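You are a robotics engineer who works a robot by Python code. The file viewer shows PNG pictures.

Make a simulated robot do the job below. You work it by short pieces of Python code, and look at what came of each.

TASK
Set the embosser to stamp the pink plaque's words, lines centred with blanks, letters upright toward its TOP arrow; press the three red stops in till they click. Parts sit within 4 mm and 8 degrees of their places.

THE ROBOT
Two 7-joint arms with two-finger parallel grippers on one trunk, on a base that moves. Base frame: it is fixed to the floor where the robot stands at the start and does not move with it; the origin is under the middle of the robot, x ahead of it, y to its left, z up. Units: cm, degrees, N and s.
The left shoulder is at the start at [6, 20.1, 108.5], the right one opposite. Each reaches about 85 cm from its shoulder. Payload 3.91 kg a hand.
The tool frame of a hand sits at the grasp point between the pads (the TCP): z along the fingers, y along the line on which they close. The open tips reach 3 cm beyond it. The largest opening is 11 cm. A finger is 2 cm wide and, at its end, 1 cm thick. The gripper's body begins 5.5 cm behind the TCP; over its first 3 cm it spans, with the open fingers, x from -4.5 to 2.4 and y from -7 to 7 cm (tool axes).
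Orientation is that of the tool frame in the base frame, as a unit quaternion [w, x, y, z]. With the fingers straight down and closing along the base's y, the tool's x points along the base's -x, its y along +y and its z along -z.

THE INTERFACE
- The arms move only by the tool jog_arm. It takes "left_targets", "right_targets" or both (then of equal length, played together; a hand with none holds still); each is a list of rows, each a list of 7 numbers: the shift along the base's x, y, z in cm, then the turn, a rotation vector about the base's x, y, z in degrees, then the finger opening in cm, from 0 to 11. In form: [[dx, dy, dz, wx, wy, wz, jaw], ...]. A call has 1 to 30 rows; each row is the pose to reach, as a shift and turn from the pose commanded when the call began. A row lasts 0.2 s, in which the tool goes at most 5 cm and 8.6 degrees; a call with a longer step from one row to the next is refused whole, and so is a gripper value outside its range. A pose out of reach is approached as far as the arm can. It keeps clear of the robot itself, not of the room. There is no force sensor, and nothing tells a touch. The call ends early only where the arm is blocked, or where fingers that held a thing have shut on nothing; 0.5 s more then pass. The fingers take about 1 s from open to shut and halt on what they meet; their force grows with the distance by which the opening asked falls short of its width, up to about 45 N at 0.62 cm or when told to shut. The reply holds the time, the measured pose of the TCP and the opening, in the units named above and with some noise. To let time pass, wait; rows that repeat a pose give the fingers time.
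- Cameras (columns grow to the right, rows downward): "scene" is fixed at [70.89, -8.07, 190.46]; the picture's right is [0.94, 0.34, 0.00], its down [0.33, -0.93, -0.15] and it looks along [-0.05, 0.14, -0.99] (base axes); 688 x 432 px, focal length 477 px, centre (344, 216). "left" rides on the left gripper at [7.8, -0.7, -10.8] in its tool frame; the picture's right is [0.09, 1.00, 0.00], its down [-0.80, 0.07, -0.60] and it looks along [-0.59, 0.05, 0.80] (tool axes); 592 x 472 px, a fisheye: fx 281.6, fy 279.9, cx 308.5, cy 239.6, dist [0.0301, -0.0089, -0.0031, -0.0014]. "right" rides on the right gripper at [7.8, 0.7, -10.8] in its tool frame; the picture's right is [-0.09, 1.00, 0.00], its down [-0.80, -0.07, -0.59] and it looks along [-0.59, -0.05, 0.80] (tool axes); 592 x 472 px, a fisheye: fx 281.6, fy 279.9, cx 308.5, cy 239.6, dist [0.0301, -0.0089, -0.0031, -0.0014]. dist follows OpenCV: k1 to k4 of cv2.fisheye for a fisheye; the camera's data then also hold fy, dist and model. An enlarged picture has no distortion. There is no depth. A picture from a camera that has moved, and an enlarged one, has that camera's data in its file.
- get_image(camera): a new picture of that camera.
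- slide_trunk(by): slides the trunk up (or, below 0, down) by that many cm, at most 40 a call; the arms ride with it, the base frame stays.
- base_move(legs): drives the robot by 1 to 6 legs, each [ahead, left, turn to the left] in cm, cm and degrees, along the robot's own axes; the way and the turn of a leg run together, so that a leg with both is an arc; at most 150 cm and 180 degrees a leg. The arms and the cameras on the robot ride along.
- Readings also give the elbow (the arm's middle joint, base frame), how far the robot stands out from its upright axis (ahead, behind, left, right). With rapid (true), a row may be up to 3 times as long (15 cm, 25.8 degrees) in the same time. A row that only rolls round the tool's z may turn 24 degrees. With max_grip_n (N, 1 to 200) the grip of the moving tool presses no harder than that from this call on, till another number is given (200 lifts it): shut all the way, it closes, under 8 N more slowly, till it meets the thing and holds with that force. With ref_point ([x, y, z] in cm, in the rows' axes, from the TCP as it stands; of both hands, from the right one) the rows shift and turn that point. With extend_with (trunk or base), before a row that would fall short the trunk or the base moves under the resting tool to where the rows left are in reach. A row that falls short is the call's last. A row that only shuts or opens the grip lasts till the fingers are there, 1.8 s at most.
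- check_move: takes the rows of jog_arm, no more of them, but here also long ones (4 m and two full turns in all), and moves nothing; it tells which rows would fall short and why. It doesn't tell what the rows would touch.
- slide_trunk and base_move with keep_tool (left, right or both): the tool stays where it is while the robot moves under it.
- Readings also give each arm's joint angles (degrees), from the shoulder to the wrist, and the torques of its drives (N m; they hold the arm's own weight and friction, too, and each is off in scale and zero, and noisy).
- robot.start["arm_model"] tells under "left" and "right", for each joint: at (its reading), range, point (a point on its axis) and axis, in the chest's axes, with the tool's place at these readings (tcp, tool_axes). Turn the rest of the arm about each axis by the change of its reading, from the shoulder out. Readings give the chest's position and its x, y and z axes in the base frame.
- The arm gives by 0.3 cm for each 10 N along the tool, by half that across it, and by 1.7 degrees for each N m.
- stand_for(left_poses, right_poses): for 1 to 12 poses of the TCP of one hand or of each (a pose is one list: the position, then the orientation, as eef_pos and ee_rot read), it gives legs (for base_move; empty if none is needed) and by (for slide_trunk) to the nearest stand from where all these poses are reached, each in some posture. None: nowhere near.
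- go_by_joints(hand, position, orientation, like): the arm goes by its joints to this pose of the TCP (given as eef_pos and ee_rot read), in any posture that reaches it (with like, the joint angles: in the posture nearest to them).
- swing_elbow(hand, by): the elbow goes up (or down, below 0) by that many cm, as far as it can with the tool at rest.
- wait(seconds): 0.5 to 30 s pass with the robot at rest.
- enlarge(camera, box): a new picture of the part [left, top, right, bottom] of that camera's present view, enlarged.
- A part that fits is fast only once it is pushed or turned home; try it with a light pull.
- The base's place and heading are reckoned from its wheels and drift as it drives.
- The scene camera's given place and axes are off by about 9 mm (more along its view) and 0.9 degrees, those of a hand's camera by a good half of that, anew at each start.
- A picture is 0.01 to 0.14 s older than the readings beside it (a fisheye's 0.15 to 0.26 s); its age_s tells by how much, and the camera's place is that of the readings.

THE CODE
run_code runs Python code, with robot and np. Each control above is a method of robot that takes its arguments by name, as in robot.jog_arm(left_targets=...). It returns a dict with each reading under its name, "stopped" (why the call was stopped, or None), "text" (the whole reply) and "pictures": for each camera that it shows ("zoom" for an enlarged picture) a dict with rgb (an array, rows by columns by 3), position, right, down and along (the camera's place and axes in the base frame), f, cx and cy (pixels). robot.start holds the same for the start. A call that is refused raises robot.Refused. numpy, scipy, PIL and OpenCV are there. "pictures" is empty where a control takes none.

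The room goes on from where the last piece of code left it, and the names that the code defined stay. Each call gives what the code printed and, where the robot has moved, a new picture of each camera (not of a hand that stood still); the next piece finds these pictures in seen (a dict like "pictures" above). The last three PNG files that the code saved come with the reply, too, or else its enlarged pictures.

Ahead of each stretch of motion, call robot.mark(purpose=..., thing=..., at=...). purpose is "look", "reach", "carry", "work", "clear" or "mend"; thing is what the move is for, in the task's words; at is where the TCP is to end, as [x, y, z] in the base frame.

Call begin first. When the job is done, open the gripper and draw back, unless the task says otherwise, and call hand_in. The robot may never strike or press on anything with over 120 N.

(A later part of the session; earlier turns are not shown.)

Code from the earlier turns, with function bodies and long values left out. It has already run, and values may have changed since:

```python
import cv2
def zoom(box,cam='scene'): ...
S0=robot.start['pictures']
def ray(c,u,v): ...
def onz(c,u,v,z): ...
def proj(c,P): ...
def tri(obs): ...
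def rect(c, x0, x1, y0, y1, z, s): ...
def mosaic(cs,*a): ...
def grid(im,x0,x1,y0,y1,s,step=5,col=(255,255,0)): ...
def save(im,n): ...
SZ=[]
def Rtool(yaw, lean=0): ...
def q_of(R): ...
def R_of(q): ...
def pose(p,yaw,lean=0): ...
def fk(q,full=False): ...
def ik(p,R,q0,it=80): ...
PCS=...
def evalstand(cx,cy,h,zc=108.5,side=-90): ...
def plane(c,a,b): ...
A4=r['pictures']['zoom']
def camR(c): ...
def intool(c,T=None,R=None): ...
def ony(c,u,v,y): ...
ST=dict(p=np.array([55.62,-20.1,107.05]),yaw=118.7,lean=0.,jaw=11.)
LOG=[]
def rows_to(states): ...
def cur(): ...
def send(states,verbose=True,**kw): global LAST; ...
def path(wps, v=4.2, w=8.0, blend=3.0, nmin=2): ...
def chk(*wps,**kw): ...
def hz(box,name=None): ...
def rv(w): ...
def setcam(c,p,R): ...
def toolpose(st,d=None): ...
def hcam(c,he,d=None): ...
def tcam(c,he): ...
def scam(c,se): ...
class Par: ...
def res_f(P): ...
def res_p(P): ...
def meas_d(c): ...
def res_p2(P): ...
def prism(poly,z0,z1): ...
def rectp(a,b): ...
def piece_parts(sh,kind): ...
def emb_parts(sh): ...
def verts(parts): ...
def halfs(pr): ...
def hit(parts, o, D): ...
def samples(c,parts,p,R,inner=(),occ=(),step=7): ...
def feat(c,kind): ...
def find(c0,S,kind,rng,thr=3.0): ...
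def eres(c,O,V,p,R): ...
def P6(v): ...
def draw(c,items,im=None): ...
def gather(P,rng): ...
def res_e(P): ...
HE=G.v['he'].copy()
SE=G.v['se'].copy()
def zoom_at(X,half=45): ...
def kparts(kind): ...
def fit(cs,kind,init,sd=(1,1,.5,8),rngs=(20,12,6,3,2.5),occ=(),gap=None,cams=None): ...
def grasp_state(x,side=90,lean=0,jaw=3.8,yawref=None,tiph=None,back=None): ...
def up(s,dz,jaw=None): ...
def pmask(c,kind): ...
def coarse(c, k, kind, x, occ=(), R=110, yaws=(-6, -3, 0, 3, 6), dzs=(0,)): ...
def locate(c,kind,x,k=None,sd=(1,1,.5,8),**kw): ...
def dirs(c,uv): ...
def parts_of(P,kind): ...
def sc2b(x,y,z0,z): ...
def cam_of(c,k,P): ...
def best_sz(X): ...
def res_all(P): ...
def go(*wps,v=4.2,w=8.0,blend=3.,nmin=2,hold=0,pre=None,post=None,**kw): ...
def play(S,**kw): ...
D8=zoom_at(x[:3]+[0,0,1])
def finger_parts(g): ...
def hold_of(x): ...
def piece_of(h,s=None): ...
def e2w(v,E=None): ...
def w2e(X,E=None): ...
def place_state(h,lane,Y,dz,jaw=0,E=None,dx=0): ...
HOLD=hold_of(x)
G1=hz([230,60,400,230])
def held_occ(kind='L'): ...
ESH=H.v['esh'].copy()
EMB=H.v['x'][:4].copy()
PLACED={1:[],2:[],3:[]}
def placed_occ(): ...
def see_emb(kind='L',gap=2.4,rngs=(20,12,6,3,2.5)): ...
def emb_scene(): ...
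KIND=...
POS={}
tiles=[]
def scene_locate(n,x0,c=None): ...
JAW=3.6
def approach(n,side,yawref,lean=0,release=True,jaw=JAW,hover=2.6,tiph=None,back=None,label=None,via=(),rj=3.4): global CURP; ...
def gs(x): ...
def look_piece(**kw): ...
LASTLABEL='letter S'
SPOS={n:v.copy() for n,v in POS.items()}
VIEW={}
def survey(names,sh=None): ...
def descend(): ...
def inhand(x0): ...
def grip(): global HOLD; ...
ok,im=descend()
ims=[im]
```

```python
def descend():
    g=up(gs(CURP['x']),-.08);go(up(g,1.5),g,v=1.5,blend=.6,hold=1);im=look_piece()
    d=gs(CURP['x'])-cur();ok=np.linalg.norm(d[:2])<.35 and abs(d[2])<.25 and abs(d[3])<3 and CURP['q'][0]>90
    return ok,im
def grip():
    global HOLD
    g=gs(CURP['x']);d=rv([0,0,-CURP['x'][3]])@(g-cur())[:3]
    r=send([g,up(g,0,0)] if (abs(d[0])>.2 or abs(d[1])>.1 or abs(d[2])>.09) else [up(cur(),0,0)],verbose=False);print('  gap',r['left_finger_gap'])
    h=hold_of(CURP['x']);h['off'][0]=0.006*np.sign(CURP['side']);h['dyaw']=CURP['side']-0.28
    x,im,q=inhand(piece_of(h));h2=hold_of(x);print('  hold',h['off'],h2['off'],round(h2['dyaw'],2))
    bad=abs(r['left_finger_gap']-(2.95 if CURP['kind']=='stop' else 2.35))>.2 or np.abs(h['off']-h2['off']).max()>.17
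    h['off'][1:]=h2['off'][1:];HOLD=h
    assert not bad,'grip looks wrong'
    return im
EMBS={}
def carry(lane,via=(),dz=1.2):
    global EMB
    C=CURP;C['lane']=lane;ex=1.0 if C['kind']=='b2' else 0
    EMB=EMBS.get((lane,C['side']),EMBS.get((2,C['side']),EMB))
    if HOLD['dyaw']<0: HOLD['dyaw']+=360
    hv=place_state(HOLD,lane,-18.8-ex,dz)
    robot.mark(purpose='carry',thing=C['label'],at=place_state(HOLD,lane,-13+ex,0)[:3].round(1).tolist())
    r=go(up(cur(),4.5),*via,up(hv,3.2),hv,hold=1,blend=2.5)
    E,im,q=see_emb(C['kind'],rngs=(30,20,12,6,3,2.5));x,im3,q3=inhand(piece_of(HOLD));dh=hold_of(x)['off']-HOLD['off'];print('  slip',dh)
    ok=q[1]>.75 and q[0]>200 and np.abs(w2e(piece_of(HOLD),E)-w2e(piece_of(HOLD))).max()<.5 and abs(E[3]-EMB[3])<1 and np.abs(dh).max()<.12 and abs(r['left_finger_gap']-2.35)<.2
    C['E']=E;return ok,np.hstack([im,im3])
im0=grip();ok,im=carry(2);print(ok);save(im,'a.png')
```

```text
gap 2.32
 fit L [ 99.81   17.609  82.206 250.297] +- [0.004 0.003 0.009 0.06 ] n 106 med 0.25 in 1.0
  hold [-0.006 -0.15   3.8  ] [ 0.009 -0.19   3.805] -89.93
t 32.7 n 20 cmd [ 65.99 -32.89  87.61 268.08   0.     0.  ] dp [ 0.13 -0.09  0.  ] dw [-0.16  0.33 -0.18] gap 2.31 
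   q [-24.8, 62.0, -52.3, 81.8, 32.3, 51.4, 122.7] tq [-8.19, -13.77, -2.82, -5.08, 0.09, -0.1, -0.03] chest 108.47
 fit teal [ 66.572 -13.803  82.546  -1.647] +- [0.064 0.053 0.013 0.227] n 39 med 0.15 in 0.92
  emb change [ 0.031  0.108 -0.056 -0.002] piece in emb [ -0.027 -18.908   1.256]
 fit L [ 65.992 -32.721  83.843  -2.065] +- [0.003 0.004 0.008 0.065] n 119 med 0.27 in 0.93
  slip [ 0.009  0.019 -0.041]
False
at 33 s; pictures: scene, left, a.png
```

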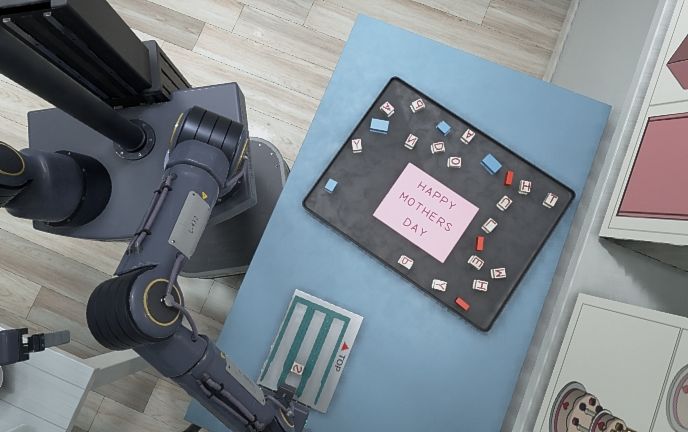

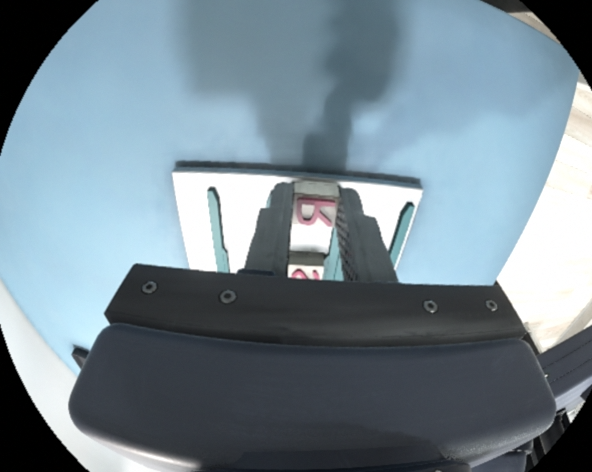

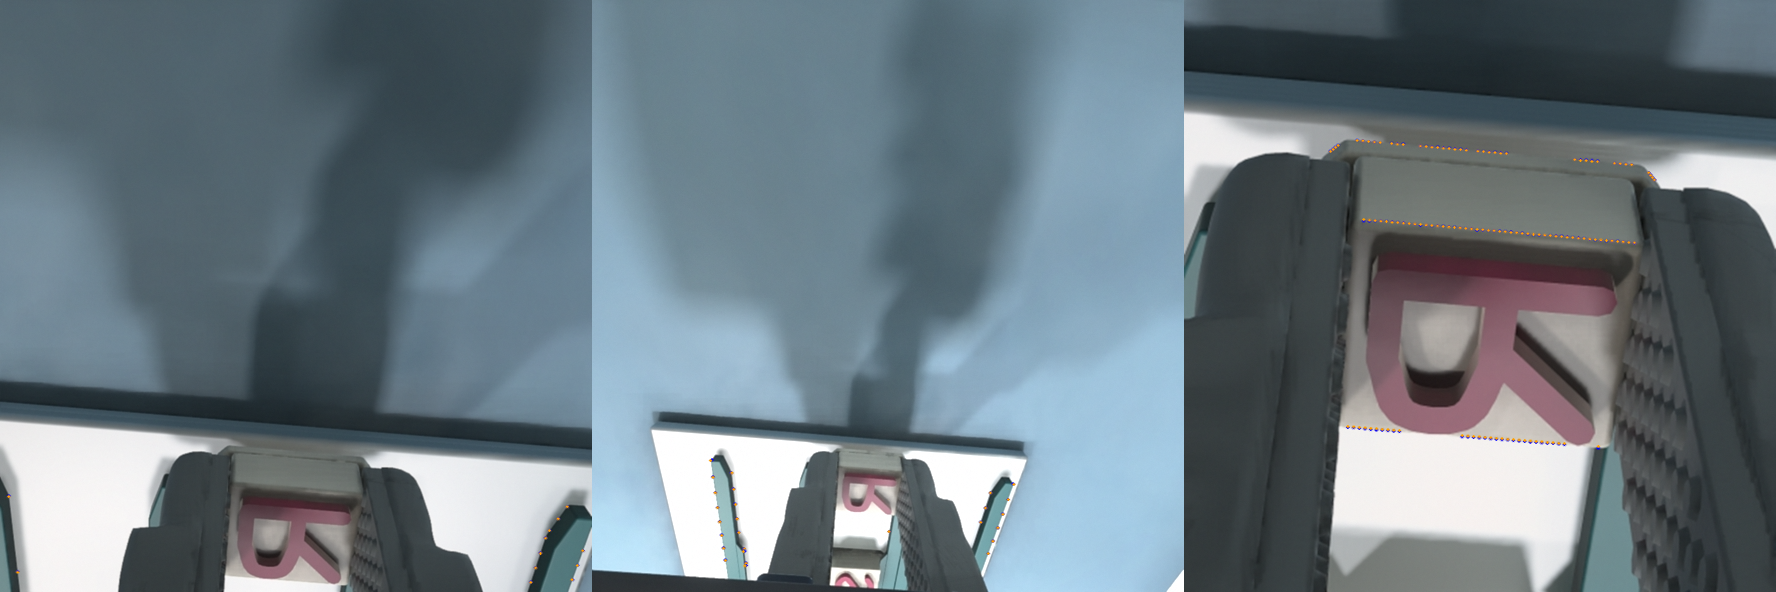

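```python
def see_emb(kind='L',gap=2.4,rngs=(20,12,6,3,2.5)):
    if np.sin(np.radians(ST['yaw']))>0 and ST['lean']<10: cs=[hz([230,60,400,230]),hz([170,20,470,220])]
    elif np.sin(np.radians(ST['yaw']))>0: cs=[hz([230,60,400,230]),hz([170,20,470,220])]
    else:
        xl=w2e(ST['p'])[0];ws=[w*ESH[0] for w in(-1.45,-.5,.5,1.45) if abs(w*ESH[0]-xl)>3.5]
        cs=[zoom_at(e2w([w,-15.8,.3]),55) for w in ws]
    E,im,q=fit(cs,'teal',EMB,occ=(held_occ(kind) if kind else [])+placed_occ(),gap=gap,rngs=rngs,sd=(1,1,.5,.03) if np.sin(np.radians(ST['yaw']))<0 else (1,1,.5,8))
    print('  emb change',E-EMB, 'piece in emb',w2e(piece_of(HOLD),E) if kind else '');return E,im,q
E,im,q=see_emb();CURP['E']=E;save(im,'a.png')
def insert(Yend=None,dz=-0.01):
    global EMB,LASTLABEL
    C=CURP;lane=C['lane'];EMB=C['E'].copy();EMBS[(lane,C['side'])]=EMB;ex=1.0 if C['kind']=='b2' else 0
    Yend=-12.85+ex if Yend is None else Yend
    r=go(place_state(HOLD,lane,-18.9-ex,dz+.03),place_state(HOLD,lane,Yend,dz),v=1.4,blend=0.35,hold=1)
    E,im,q=see_emb(C['kind']);x,im3,_=inhand(piece_of(HOLD));print('  slip',hold_of(x)['off']-HOLD['off'],'piece',w2e(x,E))
    PLACED[lane].append(C['n']);LASTLABEL=C['label'];pe=w2e(x,E)
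    return abs(pe[1]-Yend)<.3 and abs(pe[2])<.15,np.hstack([im,im3])
if q[0]>100 and np.abs(E-EMB).max()<.3:
    ok,im=insert();print(ok);save(im,'b.png')
```

```text
fit teal [ 66.566 -13.738  82.561  -1.659] +- [0.008 0.007 0.004 0.026] n 82 med 0.47 in 0.84
  emb change [ 0.026  0.172 -0.041 -0.015] piece in emb [ -0.016 -18.973   1.241]
at 33 s; pictures: a.png
```

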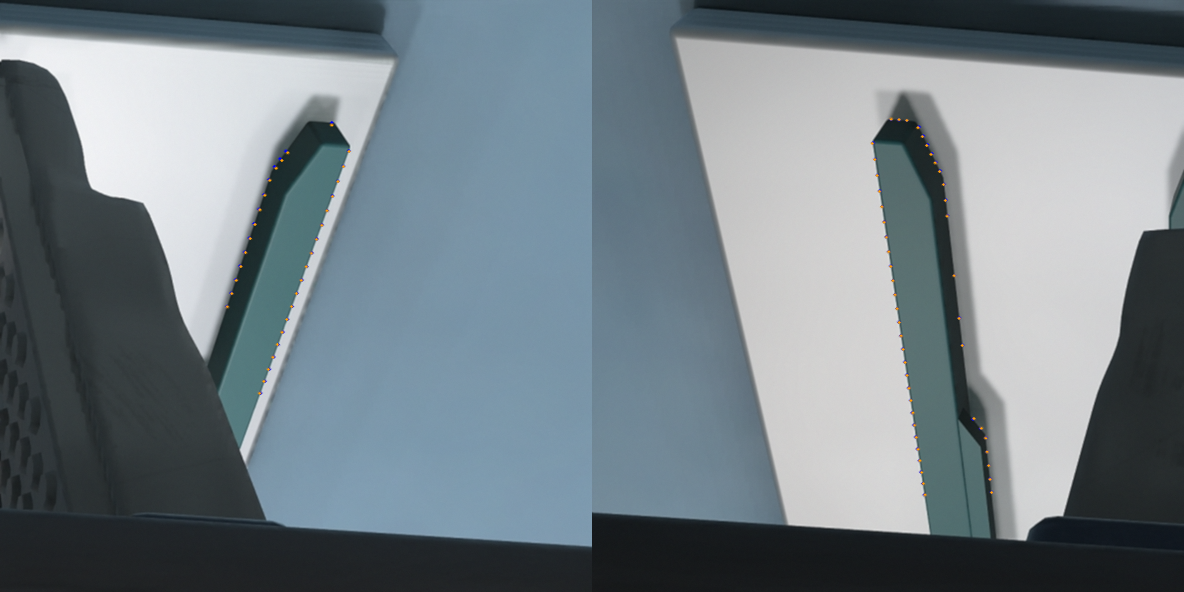

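```python
ok,im=insert();print(ok);save(im,'b.png')
```

```text
t 34.8 n 9 cmd [ 66.18 -26.77  86.36 268.06   0.     0.  ] dp [0.08 0.17 0.07] dw [ 0.    0.   -0.17] gap 2.31 
   q [-24.3, 57.4, -52.8, 94.1, 33.6, 43.5, 114.7] tq [-6.57, -12.18, -3.11, -3.19, -0.08, -0.23, 0.0] chest 108.49
 fit teal [ 66.577 -13.722  82.57   -1.632] +- [0.006 0.005 0.002 0.019] n 153 med 0.28 in 0.81
  emb change [0.011 0.017 0.009 0.027] piece in emb [ -0.017 -12.867  -0.019]
 fit L [ 66.192 -26.593  82.587  -2.545] +- [0.004 0.005 0.008 0.097] n 89 med 0.62 in 0.67
  slip [ 0.005  0.01  -0.036] piece [ -0.018 -12.877   0.017]
True
at 35 s; pictures: scene, left, b.png
```

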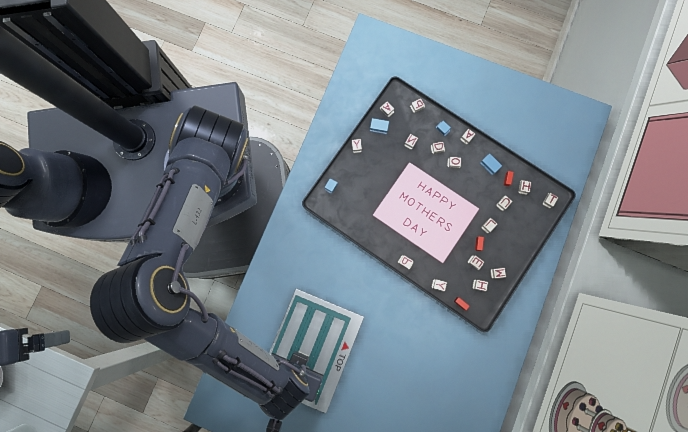

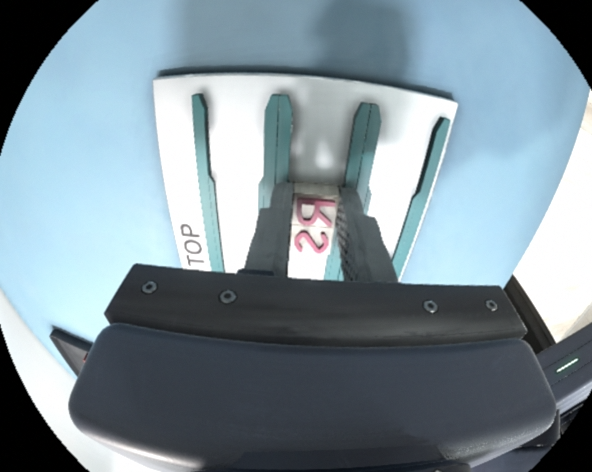

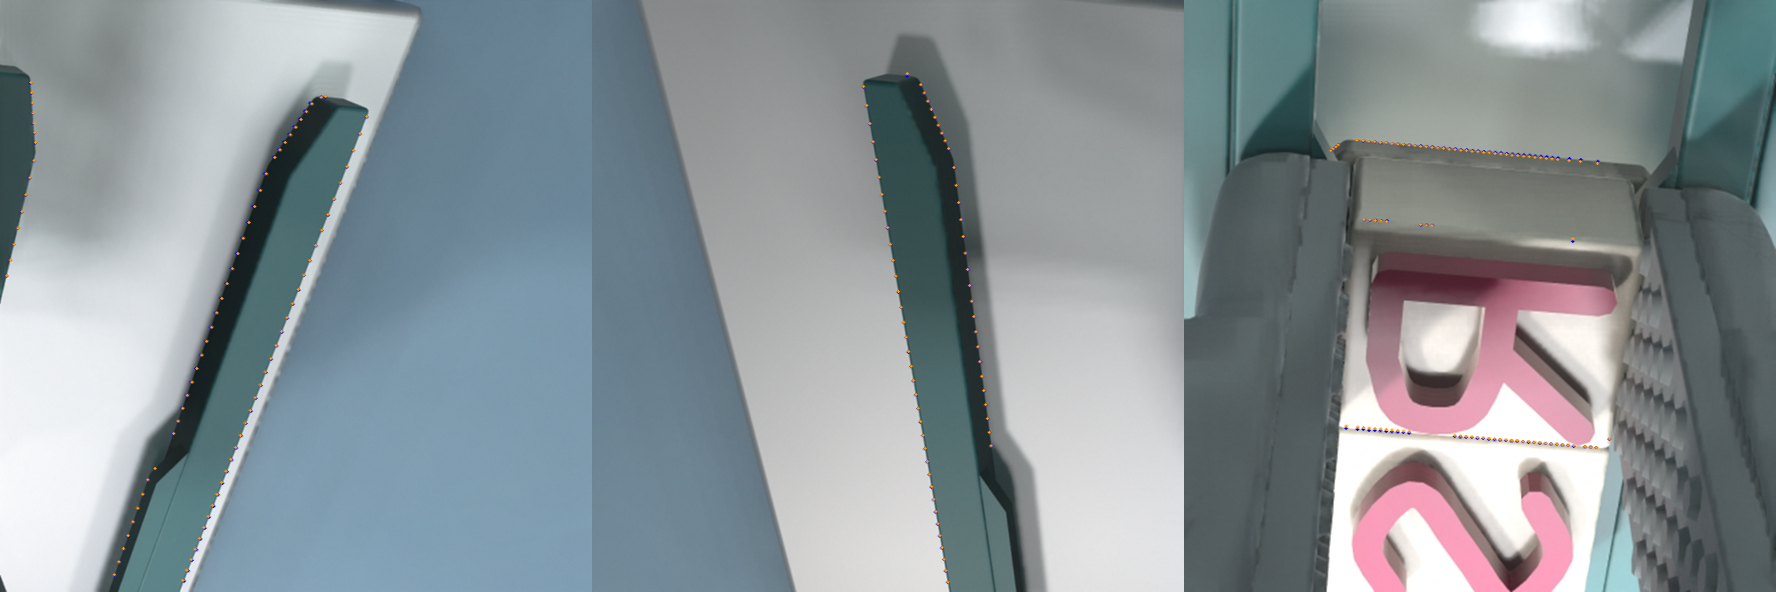

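```python
def approach(n,side,yawref,lean=0,release=True,jaw=JAW,hover=2.6,tiph=None,back=None,label=None,via=(),rj=3.6):
    global CURP
    print(n,'scene',end='');x,im=scene_locate(n,SPOS[n])
    if np.linalg.norm(x[:2]-SPOS[n][:2])>0.2 or abs(x[3]-SPOS[n][3])>3: save(im,'s.png');raise RuntimeError('scene differs or is hidden %s'%(x-SPOS[n]))
    x=POS[n];CURP=dict(n=n,side=side,lean=lean,jaw=jaw,tiph=tiph,back=back,kind=KIND[n],label=label or ('letter '+n[0] if KIND[n]=='L' else 'red stop' if KIND[n]=='stop' else 'blank'),x=x)
    g=grasp_state(x,side,lean,jaw,yawref,tiph,back);wps=[up(cur(),4.5,rj)]+list(via)+[up(g,5.2),up(g,hover)]
    reachable(wps)
    if release:
        robot.mark(purpose='clear',thing=LASTLABEL,at=wps[0][:3].round(1).tolist());send([up(cur(),0,rj)],verbose=False)
    robot.mark(purpose='reach',thing=CURP['label'],at=g[:3].round(1).tolist())
    go(*wps,blend=2.5,hold=1)
    return look_piece()
def reachable(wps):
    S=path(wps,blend=2.5);S_=S[np.linspace(0,len(S)-1,min(30,len(S))).round().astype(int)]
    t=robot.check_move(left_targets=rows_to(S_))['text']
    if 'every row is in reach' not in t: raise RuntimeError(t)
def carry(lane,via=(),dz=1.2):
    global EMB
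    C=CURP;C['lane']=lane;ex=1.0 if C['kind']=='b2' else 0
    EMB=EMBS.get((lane,C['side']),EMBS.get((2,C['side']),EMB))
    if HOLD['dyaw']<0: HOLD['dyaw']+=360
    hv=place_state(HOLD,lane,-18.9-ex,dz);wps=[up(cur(),4.5),*via,up(hv,3.2),hv];reachable(wps)
    robot.mark(purpose='carry',thing=C['label'],at=place_state(HOLD,lane,-13+ex,0)[:3].round(1).tolist())
    r=go(*wps,hold=1,blend=2.5)
    E,im,q=see_emb(C['kind'],rngs=(25,16,10,6,3,2.5));x,im3,q3=inhand(piece_of(HOLD));dh=hold_of(x)['off']-HOLD['off'];print('  slip',dh)
    ok=q[1]>.7 and q[0]>60 and np.abs(w2e(piece_of(HOLD),E)-w2e(piece_of(HOLD))).max()<.4 and abs(E[3]-EMB[3])<1 and np.abs(dh).max()<.12 and q3[0]>50 and abs(r['left_finger_gap']-2.35)<.2
    C['E']=E;return ok,np.hstack([im,im3])
EMBS[(2,90)]=np.array([66.54,-13.911,82.602,-1.644])
def small(im,h=400): return cv2.resize(im,(int(im.shape[1]*h/im.shape[0]),h),interpolation=cv2.INTER_AREA)
def finish_piece(lane,ims,Yend=None,via=()):
    try:
        C=CURP
        if not(C['q'][0]>110 and C['q'][1]>.65 and np.abs(C['shift'][:3]).max()<1.0 and abs(C['shift'][3])<5): print('CHECK hover');return
        ok,im=descend();ims.append(im)
        if not ok: print('CHECK descend');return
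        ims.append(grip())
        ok,im=carry(lane,via);save(small(im),'b.png')
        if not ok: print('CHECK carry');return
        ok,im=insert(Yend);save(small(im),'c.png');print('INSERTED' if ok else 'CHECK insert')
    finally: save(small(np.hstack(ims)),'a.png')
im=approach('E',90,254);finish_piece(2,[im])
```

```text
E scene fit L [ 95.332   8.298  82.15  163.771] +- [0.004 0.004 0.    0.243] n 104 med 0.26 in 0.75
t 39.7 n 16 cmd [ 94.92   8.03  88.75 253.74   0.     3.6 ] dp [0.04 0.15 0.04] dw [0.11 0.23 0.1 ] gap 3.59 
   q [38.2, 49.2, -45.8, 60.3, 28.3, 62.8, 59.4] tq [-5.71, -16.08, -2.69, -6.0, 0.04, 0.0, 0.07] chest 108.51
 fit L [ 94.919   8.003  82.251 163.957] +- [0.001 0.003 0.007 0.054] n 244 med 0.25 in 0.9
  shift [ 0.04   0.114 -0.096  0.221] to grasp [ 0.04   0.114 -2.696  0.221]
t 41.0 n 6 cmd [ 94.96   8.15  85.97 253.96   0.     3.6 ] dp [-0.01  0.02  0.04] dw [ 0.11  0.23 -0.13] gap 3.59 
   q [39.5, 51.8, -44.6, 60.4, 29.3, 60.0, 58.8] tq [-5.43, -16.93, -2.62, -5.12, 0.05, -0.08, 0.02] chest 108.51
 fit L [ 95.053   8.029  82.067 164.307] +- [0.001 0.003 0.007 0.055] n 222 med 0.45 in 0.86
  shift [ 0.134  0.026 -0.184  0.35 ] to grasp [ 0.133  0.026 -0.104  0.35 ]
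  gap 2.32
 fit L [ 95.044   7.975  82.067 164.045] +- [0.028 0.027 0.01  1.82 ] n 6 med 0.88 in 0.5
  hold [ 0.006 -0.15   3.8  ] [ 0.006 -0.204  3.8  ] 90.26
t 49.0 n 26 cmd [ 66.   -33.01  87.6   88.08   0.     0.  ] dp [-0.02  0.09  0.13] dw [-0.24  0.09  0.14] gap 2.32 
   q [-4.2, 50.4, -14.4, 81.7, -11.9, 47.4, -27.5] tq [-8.14, -14.99, 1.21, -5.1, 0.02, 0.0, 0.0] chest 108.31
 fit teal [ 66.675 -13.948  82.595  -1.419] +- [0.003 0.008 0.003 0.014] n 740 med 0.01 in 0.99
  emb change [ 0.135 -0.037 -0.007  0.225] piece in emb [ -0.21  -18.866   1.207]
 fit L [ 65.979 -32.763  83.8    -1.932] +- [0.02  0.035 0.01  1.659] n 5 med 0.47 in 0.6
  slip [ 0.021 -0.039  0.002]
CHECK carry
at 49 s; pictures: scene, left, b.png, a.png
```

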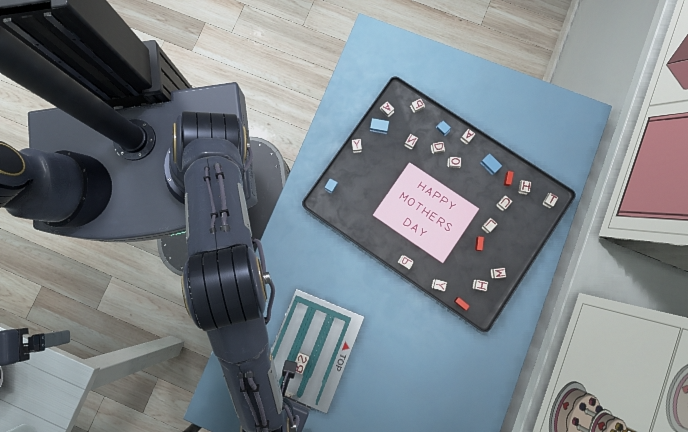

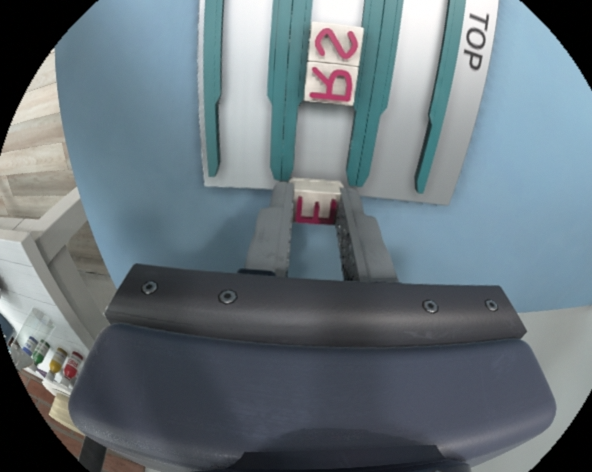

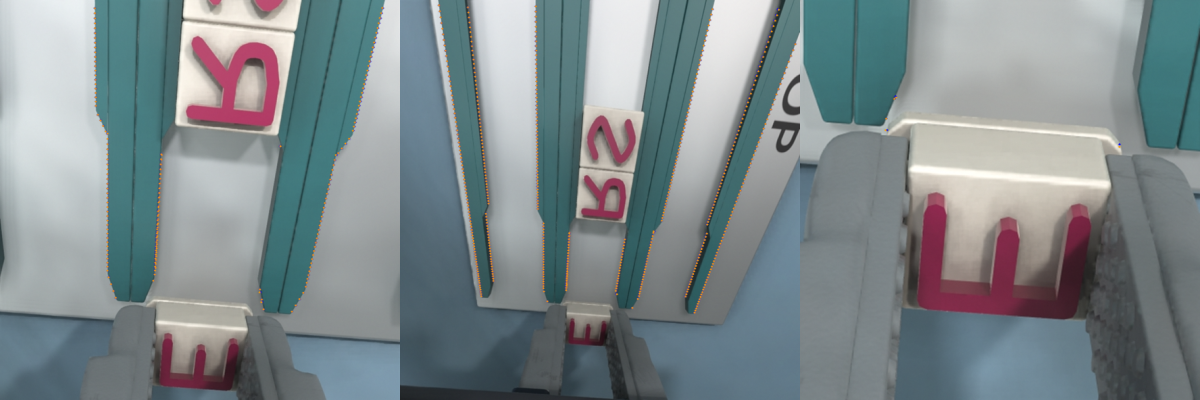

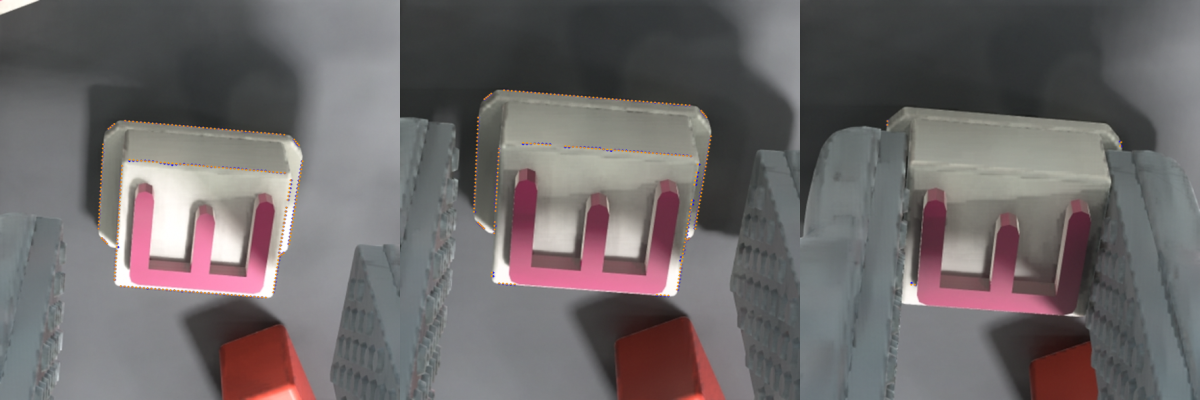

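```python
def inhand(x0,c=None):
    C=CURP;c=c or zoom_at(x0[:3]+[0,0,1],55 if C['kind']=='b2' else 45);C['ch']=c;gap=3.05 if C['kind']=='stop' else 2.45
    y=coarse(c,hcam(c,HE),C['kind'],x0,occ=[(finger_parts(gap),)+toolpose(c['st'])],R=40,yaws=(0,))
    d=rv([0,0,-x0[3]])@(y-x0)[:3];d[0]=0;y[:3]=x0[:3]+rv([0,0,x0[3]])@d
    x,im,q=fit([c],C['kind'],y,gap=gap,rngs=(8,5,3,2.5),sd=(.1,.1,.2,2));return x,im,q
x,im,q=inhand(piece_of(HOLD));print(hold_of(x),HOLD);save(im,'a.png')
for l in LOG[-6:]: print(l['s'],l['dp'],l['dw'],l['chest'])
```

```text
fit L [ 66.066 -33.478  83.152  -1.644] +- [0.002 0.015 0.032 0.071] n 118 med 0.28 in 0.8
{'off': array([-0.082,  0.468,  4.45 ]), 'dyaw': np.float64(89.72040511634918), 'lean': np.float64(0.0)} {'off': array([ 0.006, -0.204,  3.8  ]), 'dyaw': 89.72, 'lean': np.float64(0.0)}
[ 66.183 -26.772  86.356 268.061   0.      0.   ] [0.077 0.172 0.074] [ 0.     0.    -0.168] [18.17, 3.54, 108.49]
[ 66.183 -26.772  86.356 268.061   0.      3.6  ] [0.087 0.212 0.074] [ 0.     0.    -0.006] [18.18, 3.56, 108.49]
[ 94.921   8.033  88.747 253.736   0.      3.6  ] [0.039 0.147 0.043] [0.115 0.229 0.096] [18.3, 3.68, 108.51]
[ 94.961   8.147  85.971 253.957   0.      3.6  ] [-0.011  0.023  0.039] [ 0.114  0.229 -0.125] [18.31, 3.68, 108.51]
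[ 95.094   8.173  85.867 254.307   0.      0.   ] [-0.074  0.067  0.193] [-0.069  0.091 -0.155] [18.31, 3.68, 108.51]
[ 65.998 -33.008  87.602  88.076   0.      0.   ] [-0.018  0.088  0.128] [-0.242  0.085  0.141] [18.14, 3.59, 108.31]
at 49 s; pictures: a.png
```

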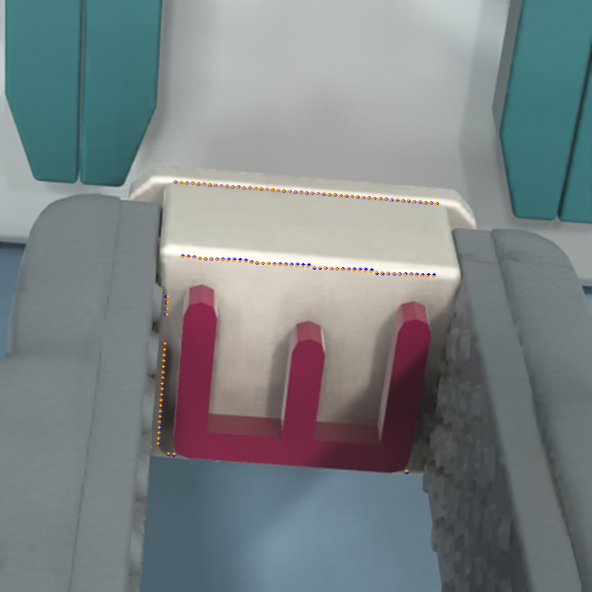

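```python
cE=CURP['ch']
def tool_rect(c,zoff,s=300):
    k=tcam(c,HE);jj,ii=np.meshgrid(np.arange(int(3.6*s)),np.arange(int(1.0*s)))
    P=np.stack([1.45-ii/s,-1.8+jj/s,np.full(ii.shape,zoff)],-1).reshape(-1,3);uv=proj(k,P).reshape(*ii.shape,2).astype(np.float32)
    im=cv2.remap(np.ascontiguousarray(c['rgb']),uv[...,0],uv[...,1],cv2.INTER_CUBIC)
    for y in(-1.513,1.513,-1.2,1.2):
        for i in range(0,s,12): cv2.circle(im,(int(round((y+1.8)*s)),i),1,(255,0,0),-1)
    cv2.line(im,(0,int(.3*s)),(40,int(.3*s)),(255,0,0));cv2.line(im,(520,int(.3*s)),(560,int(.3*s)),(255,0,0));return im
save(np.vstack([tool_rect(D8,3.8),tool_rect(G1,3.8),tool_rect(cE,3.8),tool_rect(cE,3.55)]),'a.png')
for y0,z0 in((-.15,3.5),(-.1,3.62),(-.02,3.8)):
    h=dict(HOLD);h['off']=np.array([.006,y0,z0]);x,im,q=fit([cE],'L',piece_of(h),gap=2.45,rngs=(3,2.5,2.5),sd=(.1,.1,.2,2));print(hold_of(x)['off'])
save(im,'b.png')
```

```text
fit L [ 65.996 -32.864  84.118  -1.863] +- [0.1   0.079 0.122 0.207] n 5 med 0.25 in 1.0
[ 0.007 -0.144  3.484]
 fit L [ 65.995 -32.914  83.999  -1.76 ] +- [0.1   0.08  0.128 1.944] n 2 med 1.0 in 0.5
[ 0.006 -0.093  3.603]
 fit L [ 66.012 -33.026  83.813  -1.424] +- [0.033 0.026 0.044 1.302] n 8 med 0.09 in 1.0
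[-0.014  0.018  3.789]
at 49 s; pictures: a.png, b.png
```

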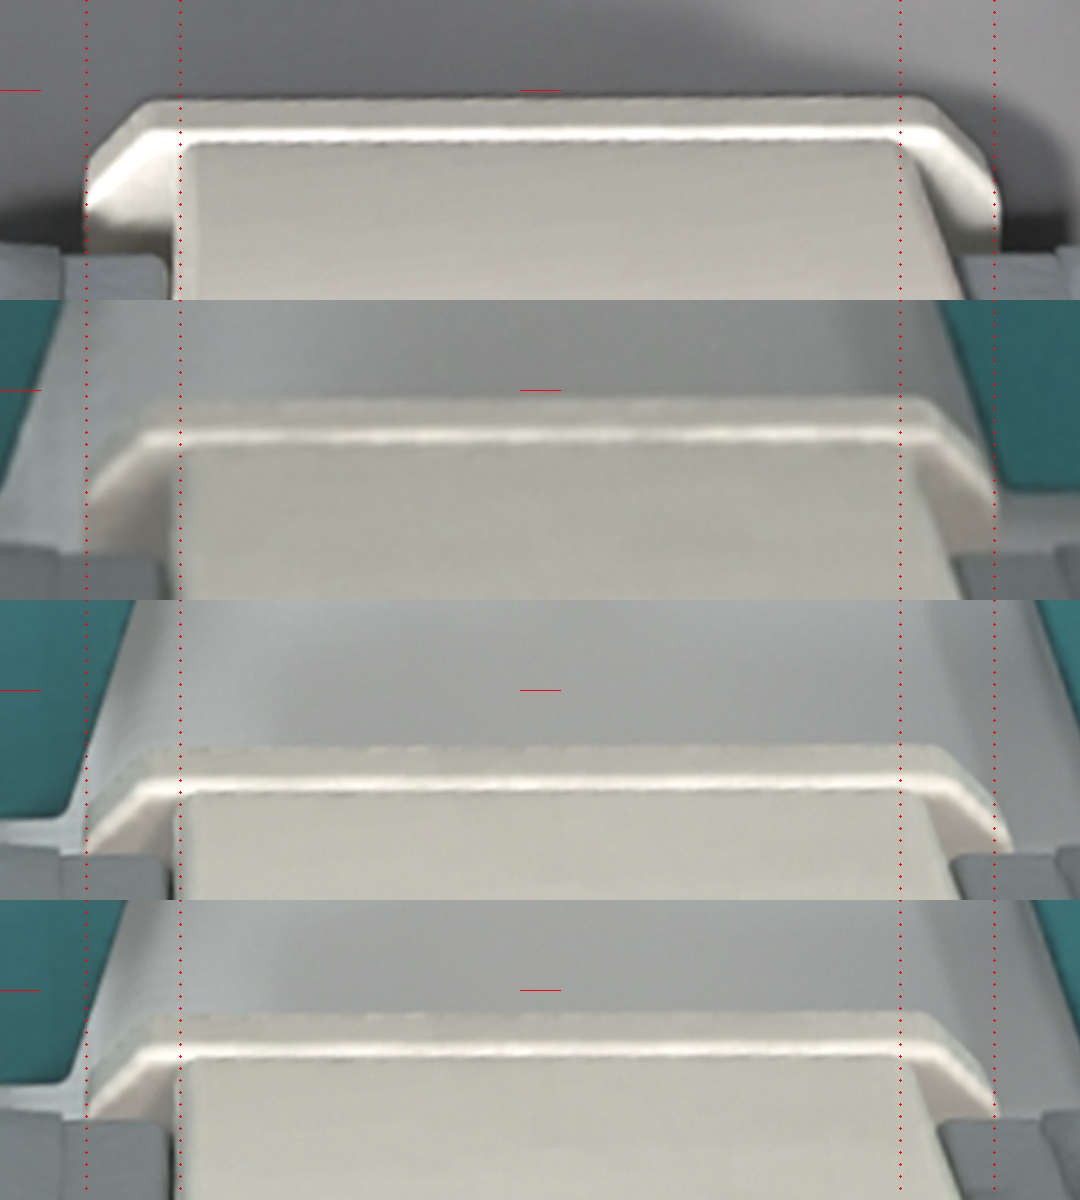

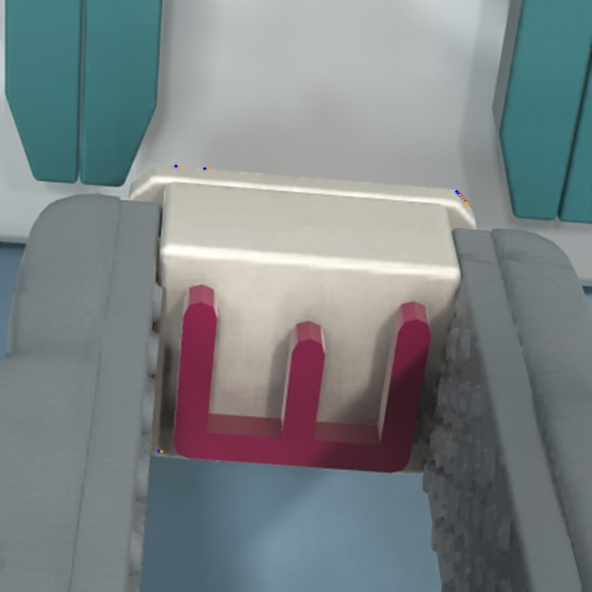

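```python
HOLD['off']=np.array([.006,-.08,3.55]);EMB=CURP['E'].copy();EMB[3]=-1.55;EMB[:3]+=e2w([0,-17,0],CURP['E'])-e2w([0,-17,0]);print(EMB)
r=go(place_state(HOLD,2,-18.9,0.03),place_state(HOLD,2,-15.6,0.0),v=1.4,blend=0.35,hold=2)
E,im,_=see_emb();G3=zoom_at(piece_of(HOLD)[:3]+[0,0,1]);save(np.hstack([im[:,:592],G3['rgb']]),'a.png')
RZ=zoom([480,165,550,235],'right');save(RZ['rgb'],'b.png')
```

```text
[ 66.713 -13.949  82.595  -1.55 ]
t 50.9 n 8 cmd [ 66.3  -29.62  86.15  88.17   0.     0.  ] dp [-0.07 -0.1   0.32] dw [-0.32  0.01  0.05] gap 2.32 
   q [-2.3, 48.0, -15.0, 88.4, -12.8, 42.4, -28.9] tq [-5.28, -11.2, -0.75, -2.11, -0.21, 0.08, 0.09] chest 108.32
 fit teal [ 66.652 -13.762  82.383  -1.29 ] +- [0.003 0.011 0.003 0.016] n 594 med 0.25 in 0.96
  emb change [-0.062  0.187 -0.212  0.26 ] piece in emb [ -0.005 -15.785   0.212]
at 51 s; pictures: scene, left, a.png, b.png
```

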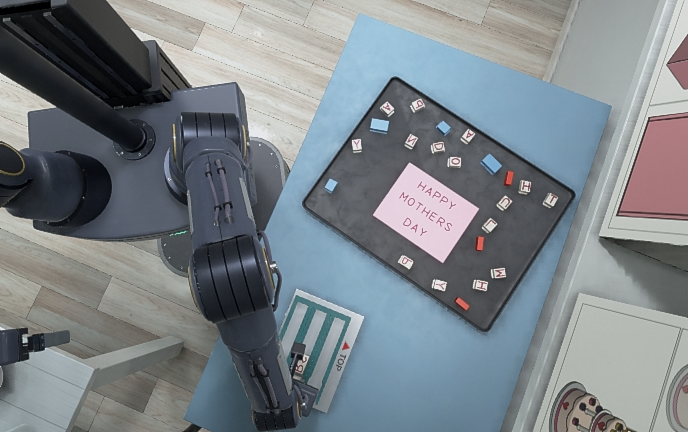

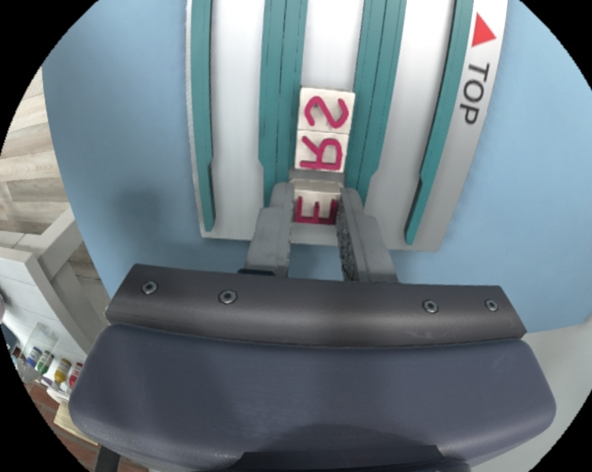

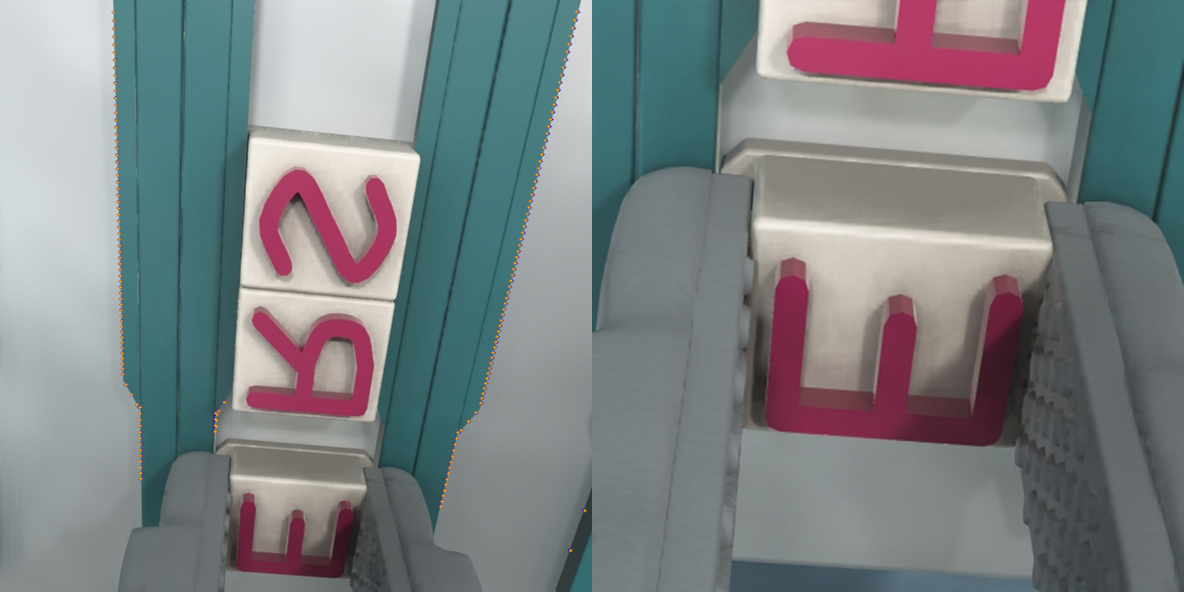

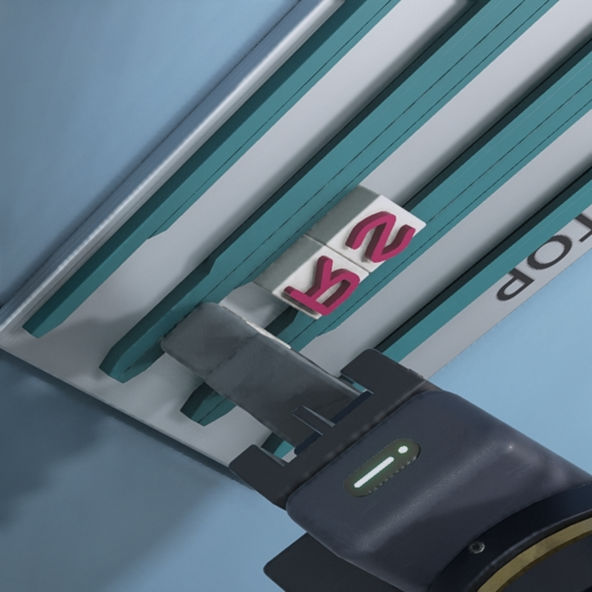

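```python
BOX=[272,160,362,250]
def blob(kind):
    c=hz(BOX);m=pmask(c,kind);m[:,:120]=0;m[:,480:]=0;m[:(150 if kind=='L' else 60)]=0;ii,jj=np.nonzero(m);return np.array([jj.mean(),ii.mean(),np.sqrt(m.sum())]),c
def emb_right():
    c=zoom([470,100,590,240],'right');k=setcam(c,A4['position'],camR(A4))
    E,im,q=fit([c],'teal',ER0,sd=(1,1,.00001,3,.00001,.00001),cams=[k],rngs=(5,3,2));print('  right cam: emb moved',(E-ER0)[:4]);return im
pR=onz(A4,388,293,83.1)-e2w([1.5*ESH[0],ESH[8],0]);ER0,im,_=fit([A4],'teal',np.r_[EMB[:2]+pR[:2],82.58,-1.6,0,0],sd=(1,1,1,3,1,1),cams=[A4],rngs=(10,6,4,2.5,2));emb_right()
b0,c0=blob('L')
robot.mark(purpose='mend',thing='letter E, gripped too low',at=(ST['p']+[0,0,.35]).round(1).tolist())
s=cur();send([up(s,0,3.0),up(s,.35,3.0),up(s,.35,0)])
b1,c1=blob('L');print(b0,b1)
HOLD['off']=np.array([.006,-.08,3.85]);x,im3,q=inhand(piece_of(HOLD));print(hold_of(x))
E,im,_=see_emb();save(np.hstack([c0['rgb'],im3]),'a.png')
```

```text
fit teal [ 66.136 -14.345  83.434  -1.477   0.643   1.222] +- [0.328 0.098 0.303 0.17  0.176 0.361] n 320 med 0.53 in 0.86
 fit teal [ 66.297 -14.23   83.434  -1.336   0.643   1.222] +- [0.011 0.009 0.    0.065 0.    0.   ] n 276 med 0.73 in 0.8
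  right cam: emb moved [0.162 0.115 0.    0.141]
t 52.5 n 3 cmd [ 66.3  -29.62  86.5   88.17   0.     0.  ] dp [0.06 0.14 0.08] dw [0.33 0.16 0.05] gap 2.33 
   q [-2.2, 48.0, -15.0, 88.1, -12.8, 43.2, -29.0] tq [-6.9, -14.01, 1.09, -5.67, -0.05, -0.18, -0.06] chest 108.31
[277.625 363.261 140.695] [274.637 355.126 137.906]
 fit L [ 66.282 -29.579  82.753  -1.849] +- [0.004 0.007 0.015 0.056] n 114 med 0.24 in 0.99
{'off': array([ 0.015, -0.044,  3.742]), 'dyaw': np.float64(90.0186112685351), 'lean': np.float64(0.0)}
 fit teal [ 66.63  -14.017  82.602  -1.364] +- [0.003 0.012 0.003 0.016] n 572 med 0.24 in 0.96
  emb change [-0.083 -0.067  0.007  0.186] piece in emb [  0.031 -15.531   0.043]
at 53 s; pictures: scene, a.png
```

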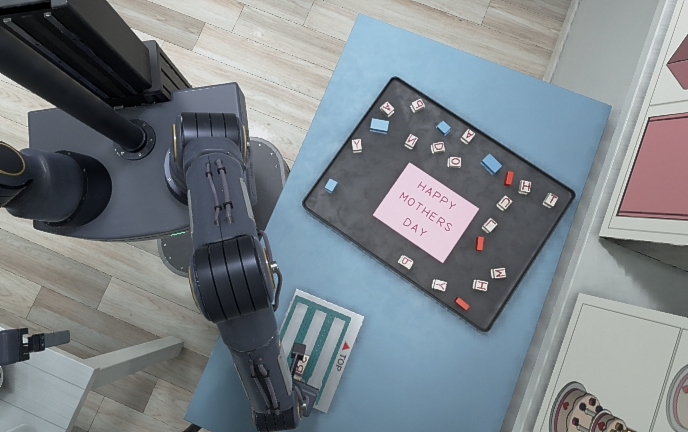

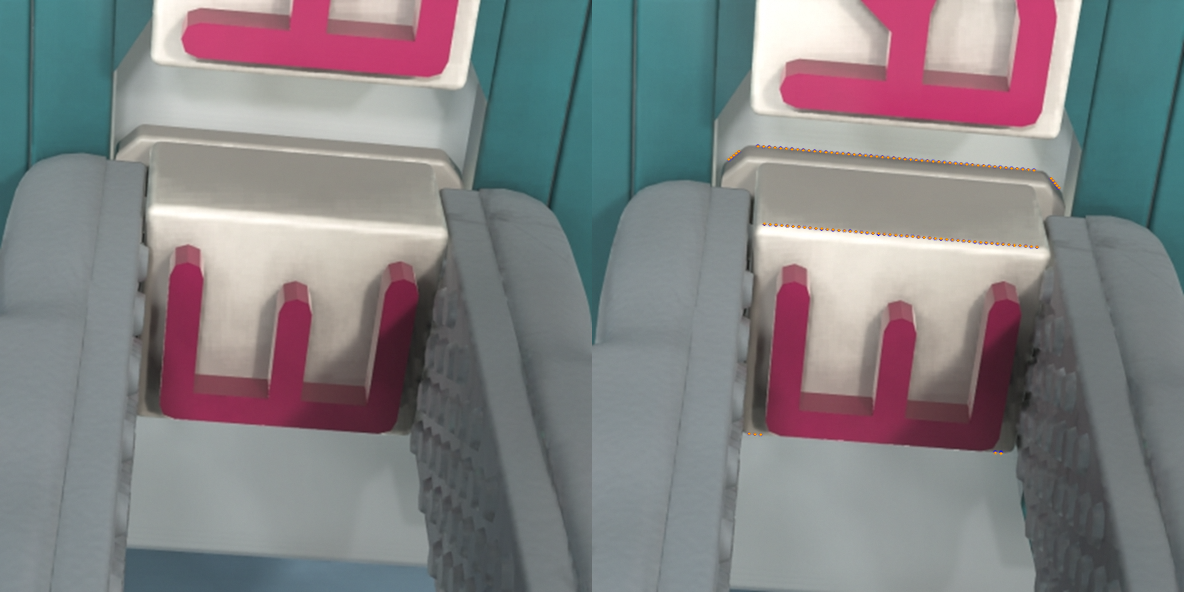

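```python
EMB=E.copy();EMBS[(2,90)]=EMB.copy();HOLD['off']=np.array([.006,-.08,3.82])
robot.mark(purpose='carry',thing='letter E',at=place_state(HOLD,2,-12.85,0)[:3].round(1).tolist())
r=go(place_state(HOLD,2,-12.85,0.05),v=1.4,hold=1)
E,im,_=see_emb();emb_scene();PLACED[2].append('E');LASTLABEL='letter E';save(small(im),'a.png')
TIPH=0.9
def approach(n,side,yawref,lean=0,release=True,jaw=JAW,hover=2.4,tiph=None,back=None,label=None,via=(),rj=3.6):
    global CURP
    print(n,'scene',end='');x,im=scene_locate(n,SPOS[n])
    if np.linalg.norm(x[:2]-SPOS[n][:2])>0.2 or abs(x[3]-SPOS[n][3])>3: save(im,'s.png');raise RuntimeError('scene differs or is hidden %s'%(x-SPOS[n]))
    x=POS[n];CURP=dict(n=n,side=side,lean=lean,jaw=jaw,tiph=tiph,back=back,kind=KIND[n],label=label or ('letter '+n[0] if KIND[n]=='L' else 'red stop' if KIND[n]=='stop' else 'blank'),x=x)
    g=grasp_state(x,side,lean,jaw,yawref,tiph,back);wps=[up(cur(),4.5,rj)]+list(via)+[up(g,5.2),up(g,hover)]
    reachable(wps)
    if release:
        robot.mark(purpose='clear',thing=LASTLABEL,at=wps[0][:3].round(1).tolist());send([up(cur(),0,rj)],verbose=False)
    robot.mark(purpose='reach',thing=CURP['label'],at=g[:3].round(1).tolist())
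    go(*wps,blend=2.5,hold=2)
    return look_piece()
def descend():
    g=gs(CURP['x']);go(up(g,1.4),g,v=1.8,blend=.6,hold=2);im=look_piece()
    d=gs(CURP['x'])-cur();ok=np.linalg.norm(d[:2])<.35 and abs(d[2])<.25 and abs(d[3])<3 and CURP['q'][0]>90
    return ok,im
def grip():
    global HOLD
    C=CURP;g=gs(C['x']);d=rv([0,0,-C['x'][3]])@(g-cur())[:3];g[2]=max(g[2],ST['p'][2])
    r=send([g,up(g,0,0)] if (abs(d[0])>.25 or abs(d[1])>.15 or d[2]>.08) else [up(cur(),0,0)],verbose=False);print('  gap',r['left_finger_gap'])
    h=hold_of(C['x']);h['off'][0]=0.006*np.sign(C['side']);h['dyaw']=C['side']-0.2
    x,im,q=inhand(piece_of(h));h2=hold_of(x);print('  hold',h['off'],h2['off'],round(h2['dyaw'],2));C['ctray']=C['ch']
    bad=abs(r['left_finger_gap']-(2.95 if C['kind']=='stop' else 2.35))>.2 or np.abs(h['off']-h2['off']).max()>.2 or q[0]<50
    h['off'][1:]=h2['off'][1:]*.7+h['off'][1:]*.3;HOLD=h;C['blob'],_=blob(C['kind'])
    if bad: save(im,'g.png');raise RuntimeError('grip looks wrong')
    return im
def carry(lane,via=(),dz=1.2):
    global EMB
    C=CURP;C['lane']=lane;ex=1.0 if C['kind']=='b2' else 0
    EMB=EMBS.get((lane,C['side']),EMBS.get((2,C['side']),EMB))
    if HOLD['dyaw']<0: HOLD['dyaw']+=360
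    hv=place_state(HOLD,lane,-18.9-ex,dz);wps=[up(cur(),4.5),*via,up(hv,3.2),hv];reachable(wps)
    robot.mark(purpose='carry',thing=C['label'],at=place_state(HOLD,lane,-13+ex,0)[:3].round(1).tolist())
    r=go(*wps,hold=2,blend=2.5)
    E,im,q=see_emb(C['kind'],rngs=(25,16,10,6,3,2.5));b,c=blob(C['kind']);dh=b-C['blob'];print('  slip px',dh)
    ok=q[1]>.7 and q[0]>60 and np.abs(w2e(piece_of(HOLD),E)-w2e(piece_of(HOLD))).max()<.4 and abs(E[3]-EMB[3])<1 and np.abs(dh).max()<6 and abs(r['left_finger_gap']-2.35)<.2
    C['E']=E;return ok,np.hstack([im,c['rgb']])
def insert(Yend=None,dz=0.02):
    global EMB,LASTLABEL
    C=CURP;lane=C['lane'];EMB=C['E'].copy();EMBS[(lane,C['side'])]=EMB;ex=1.0 if C['kind']=='b2' else 0
    Yend=-12.85+ex if Yend is None else Yend
    r=go(place_state(HOLD,lane,-18.9-ex,dz+.02),place_state(HOLD,lane,Yend,dz),v=1.4,blend=0.35,hold=1)
    E,im,q=see_emb(C['kind']);b,c=blob(C['kind'])
    PLACED[lane].append(C['n']);LASTLABEL=C['label'];pe=w2e(piece_of(HOLD),E)
    return abs(pe[1]-Yend)<.35 and abs(pe[2]-.05)<.15,np.hstack([im,c['rgb']])
```

```text
t 53.8 n 6 cmd [ 66.33 -26.94  86.47  88.36   0.     0.  ] dp [ 0.   -0.04  0.07] dw [ 0.41  0.24 -0.14] gap 2.32 
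   q [-1.2, 45.1, -15.6, 93.2, -13.6, 40.4, -30.0] tq [-7.78, -13.05, 1.19, -4.93, 0.03, 0.01, 0.03] chest 108.31
 fit teal [ 66.597 -14.018  82.613  -1.201] +- [0.021 1.    0.003 0.017] n 478 med 0.23 in 0.95
  emb change [-0.033 -0.002  0.011  0.163] piece in emb [ -0.003 -12.848   0.039]
 fit teal [ 66.71  -13.943  82.546  -1.458] +- [0.003 0.003 0.    0.032] n 337 med 0.24 in 0.96
  scene: emb moved [0.121 0.146 0.    0.245]
at 54 s; pictures: scene, left, a.png
```

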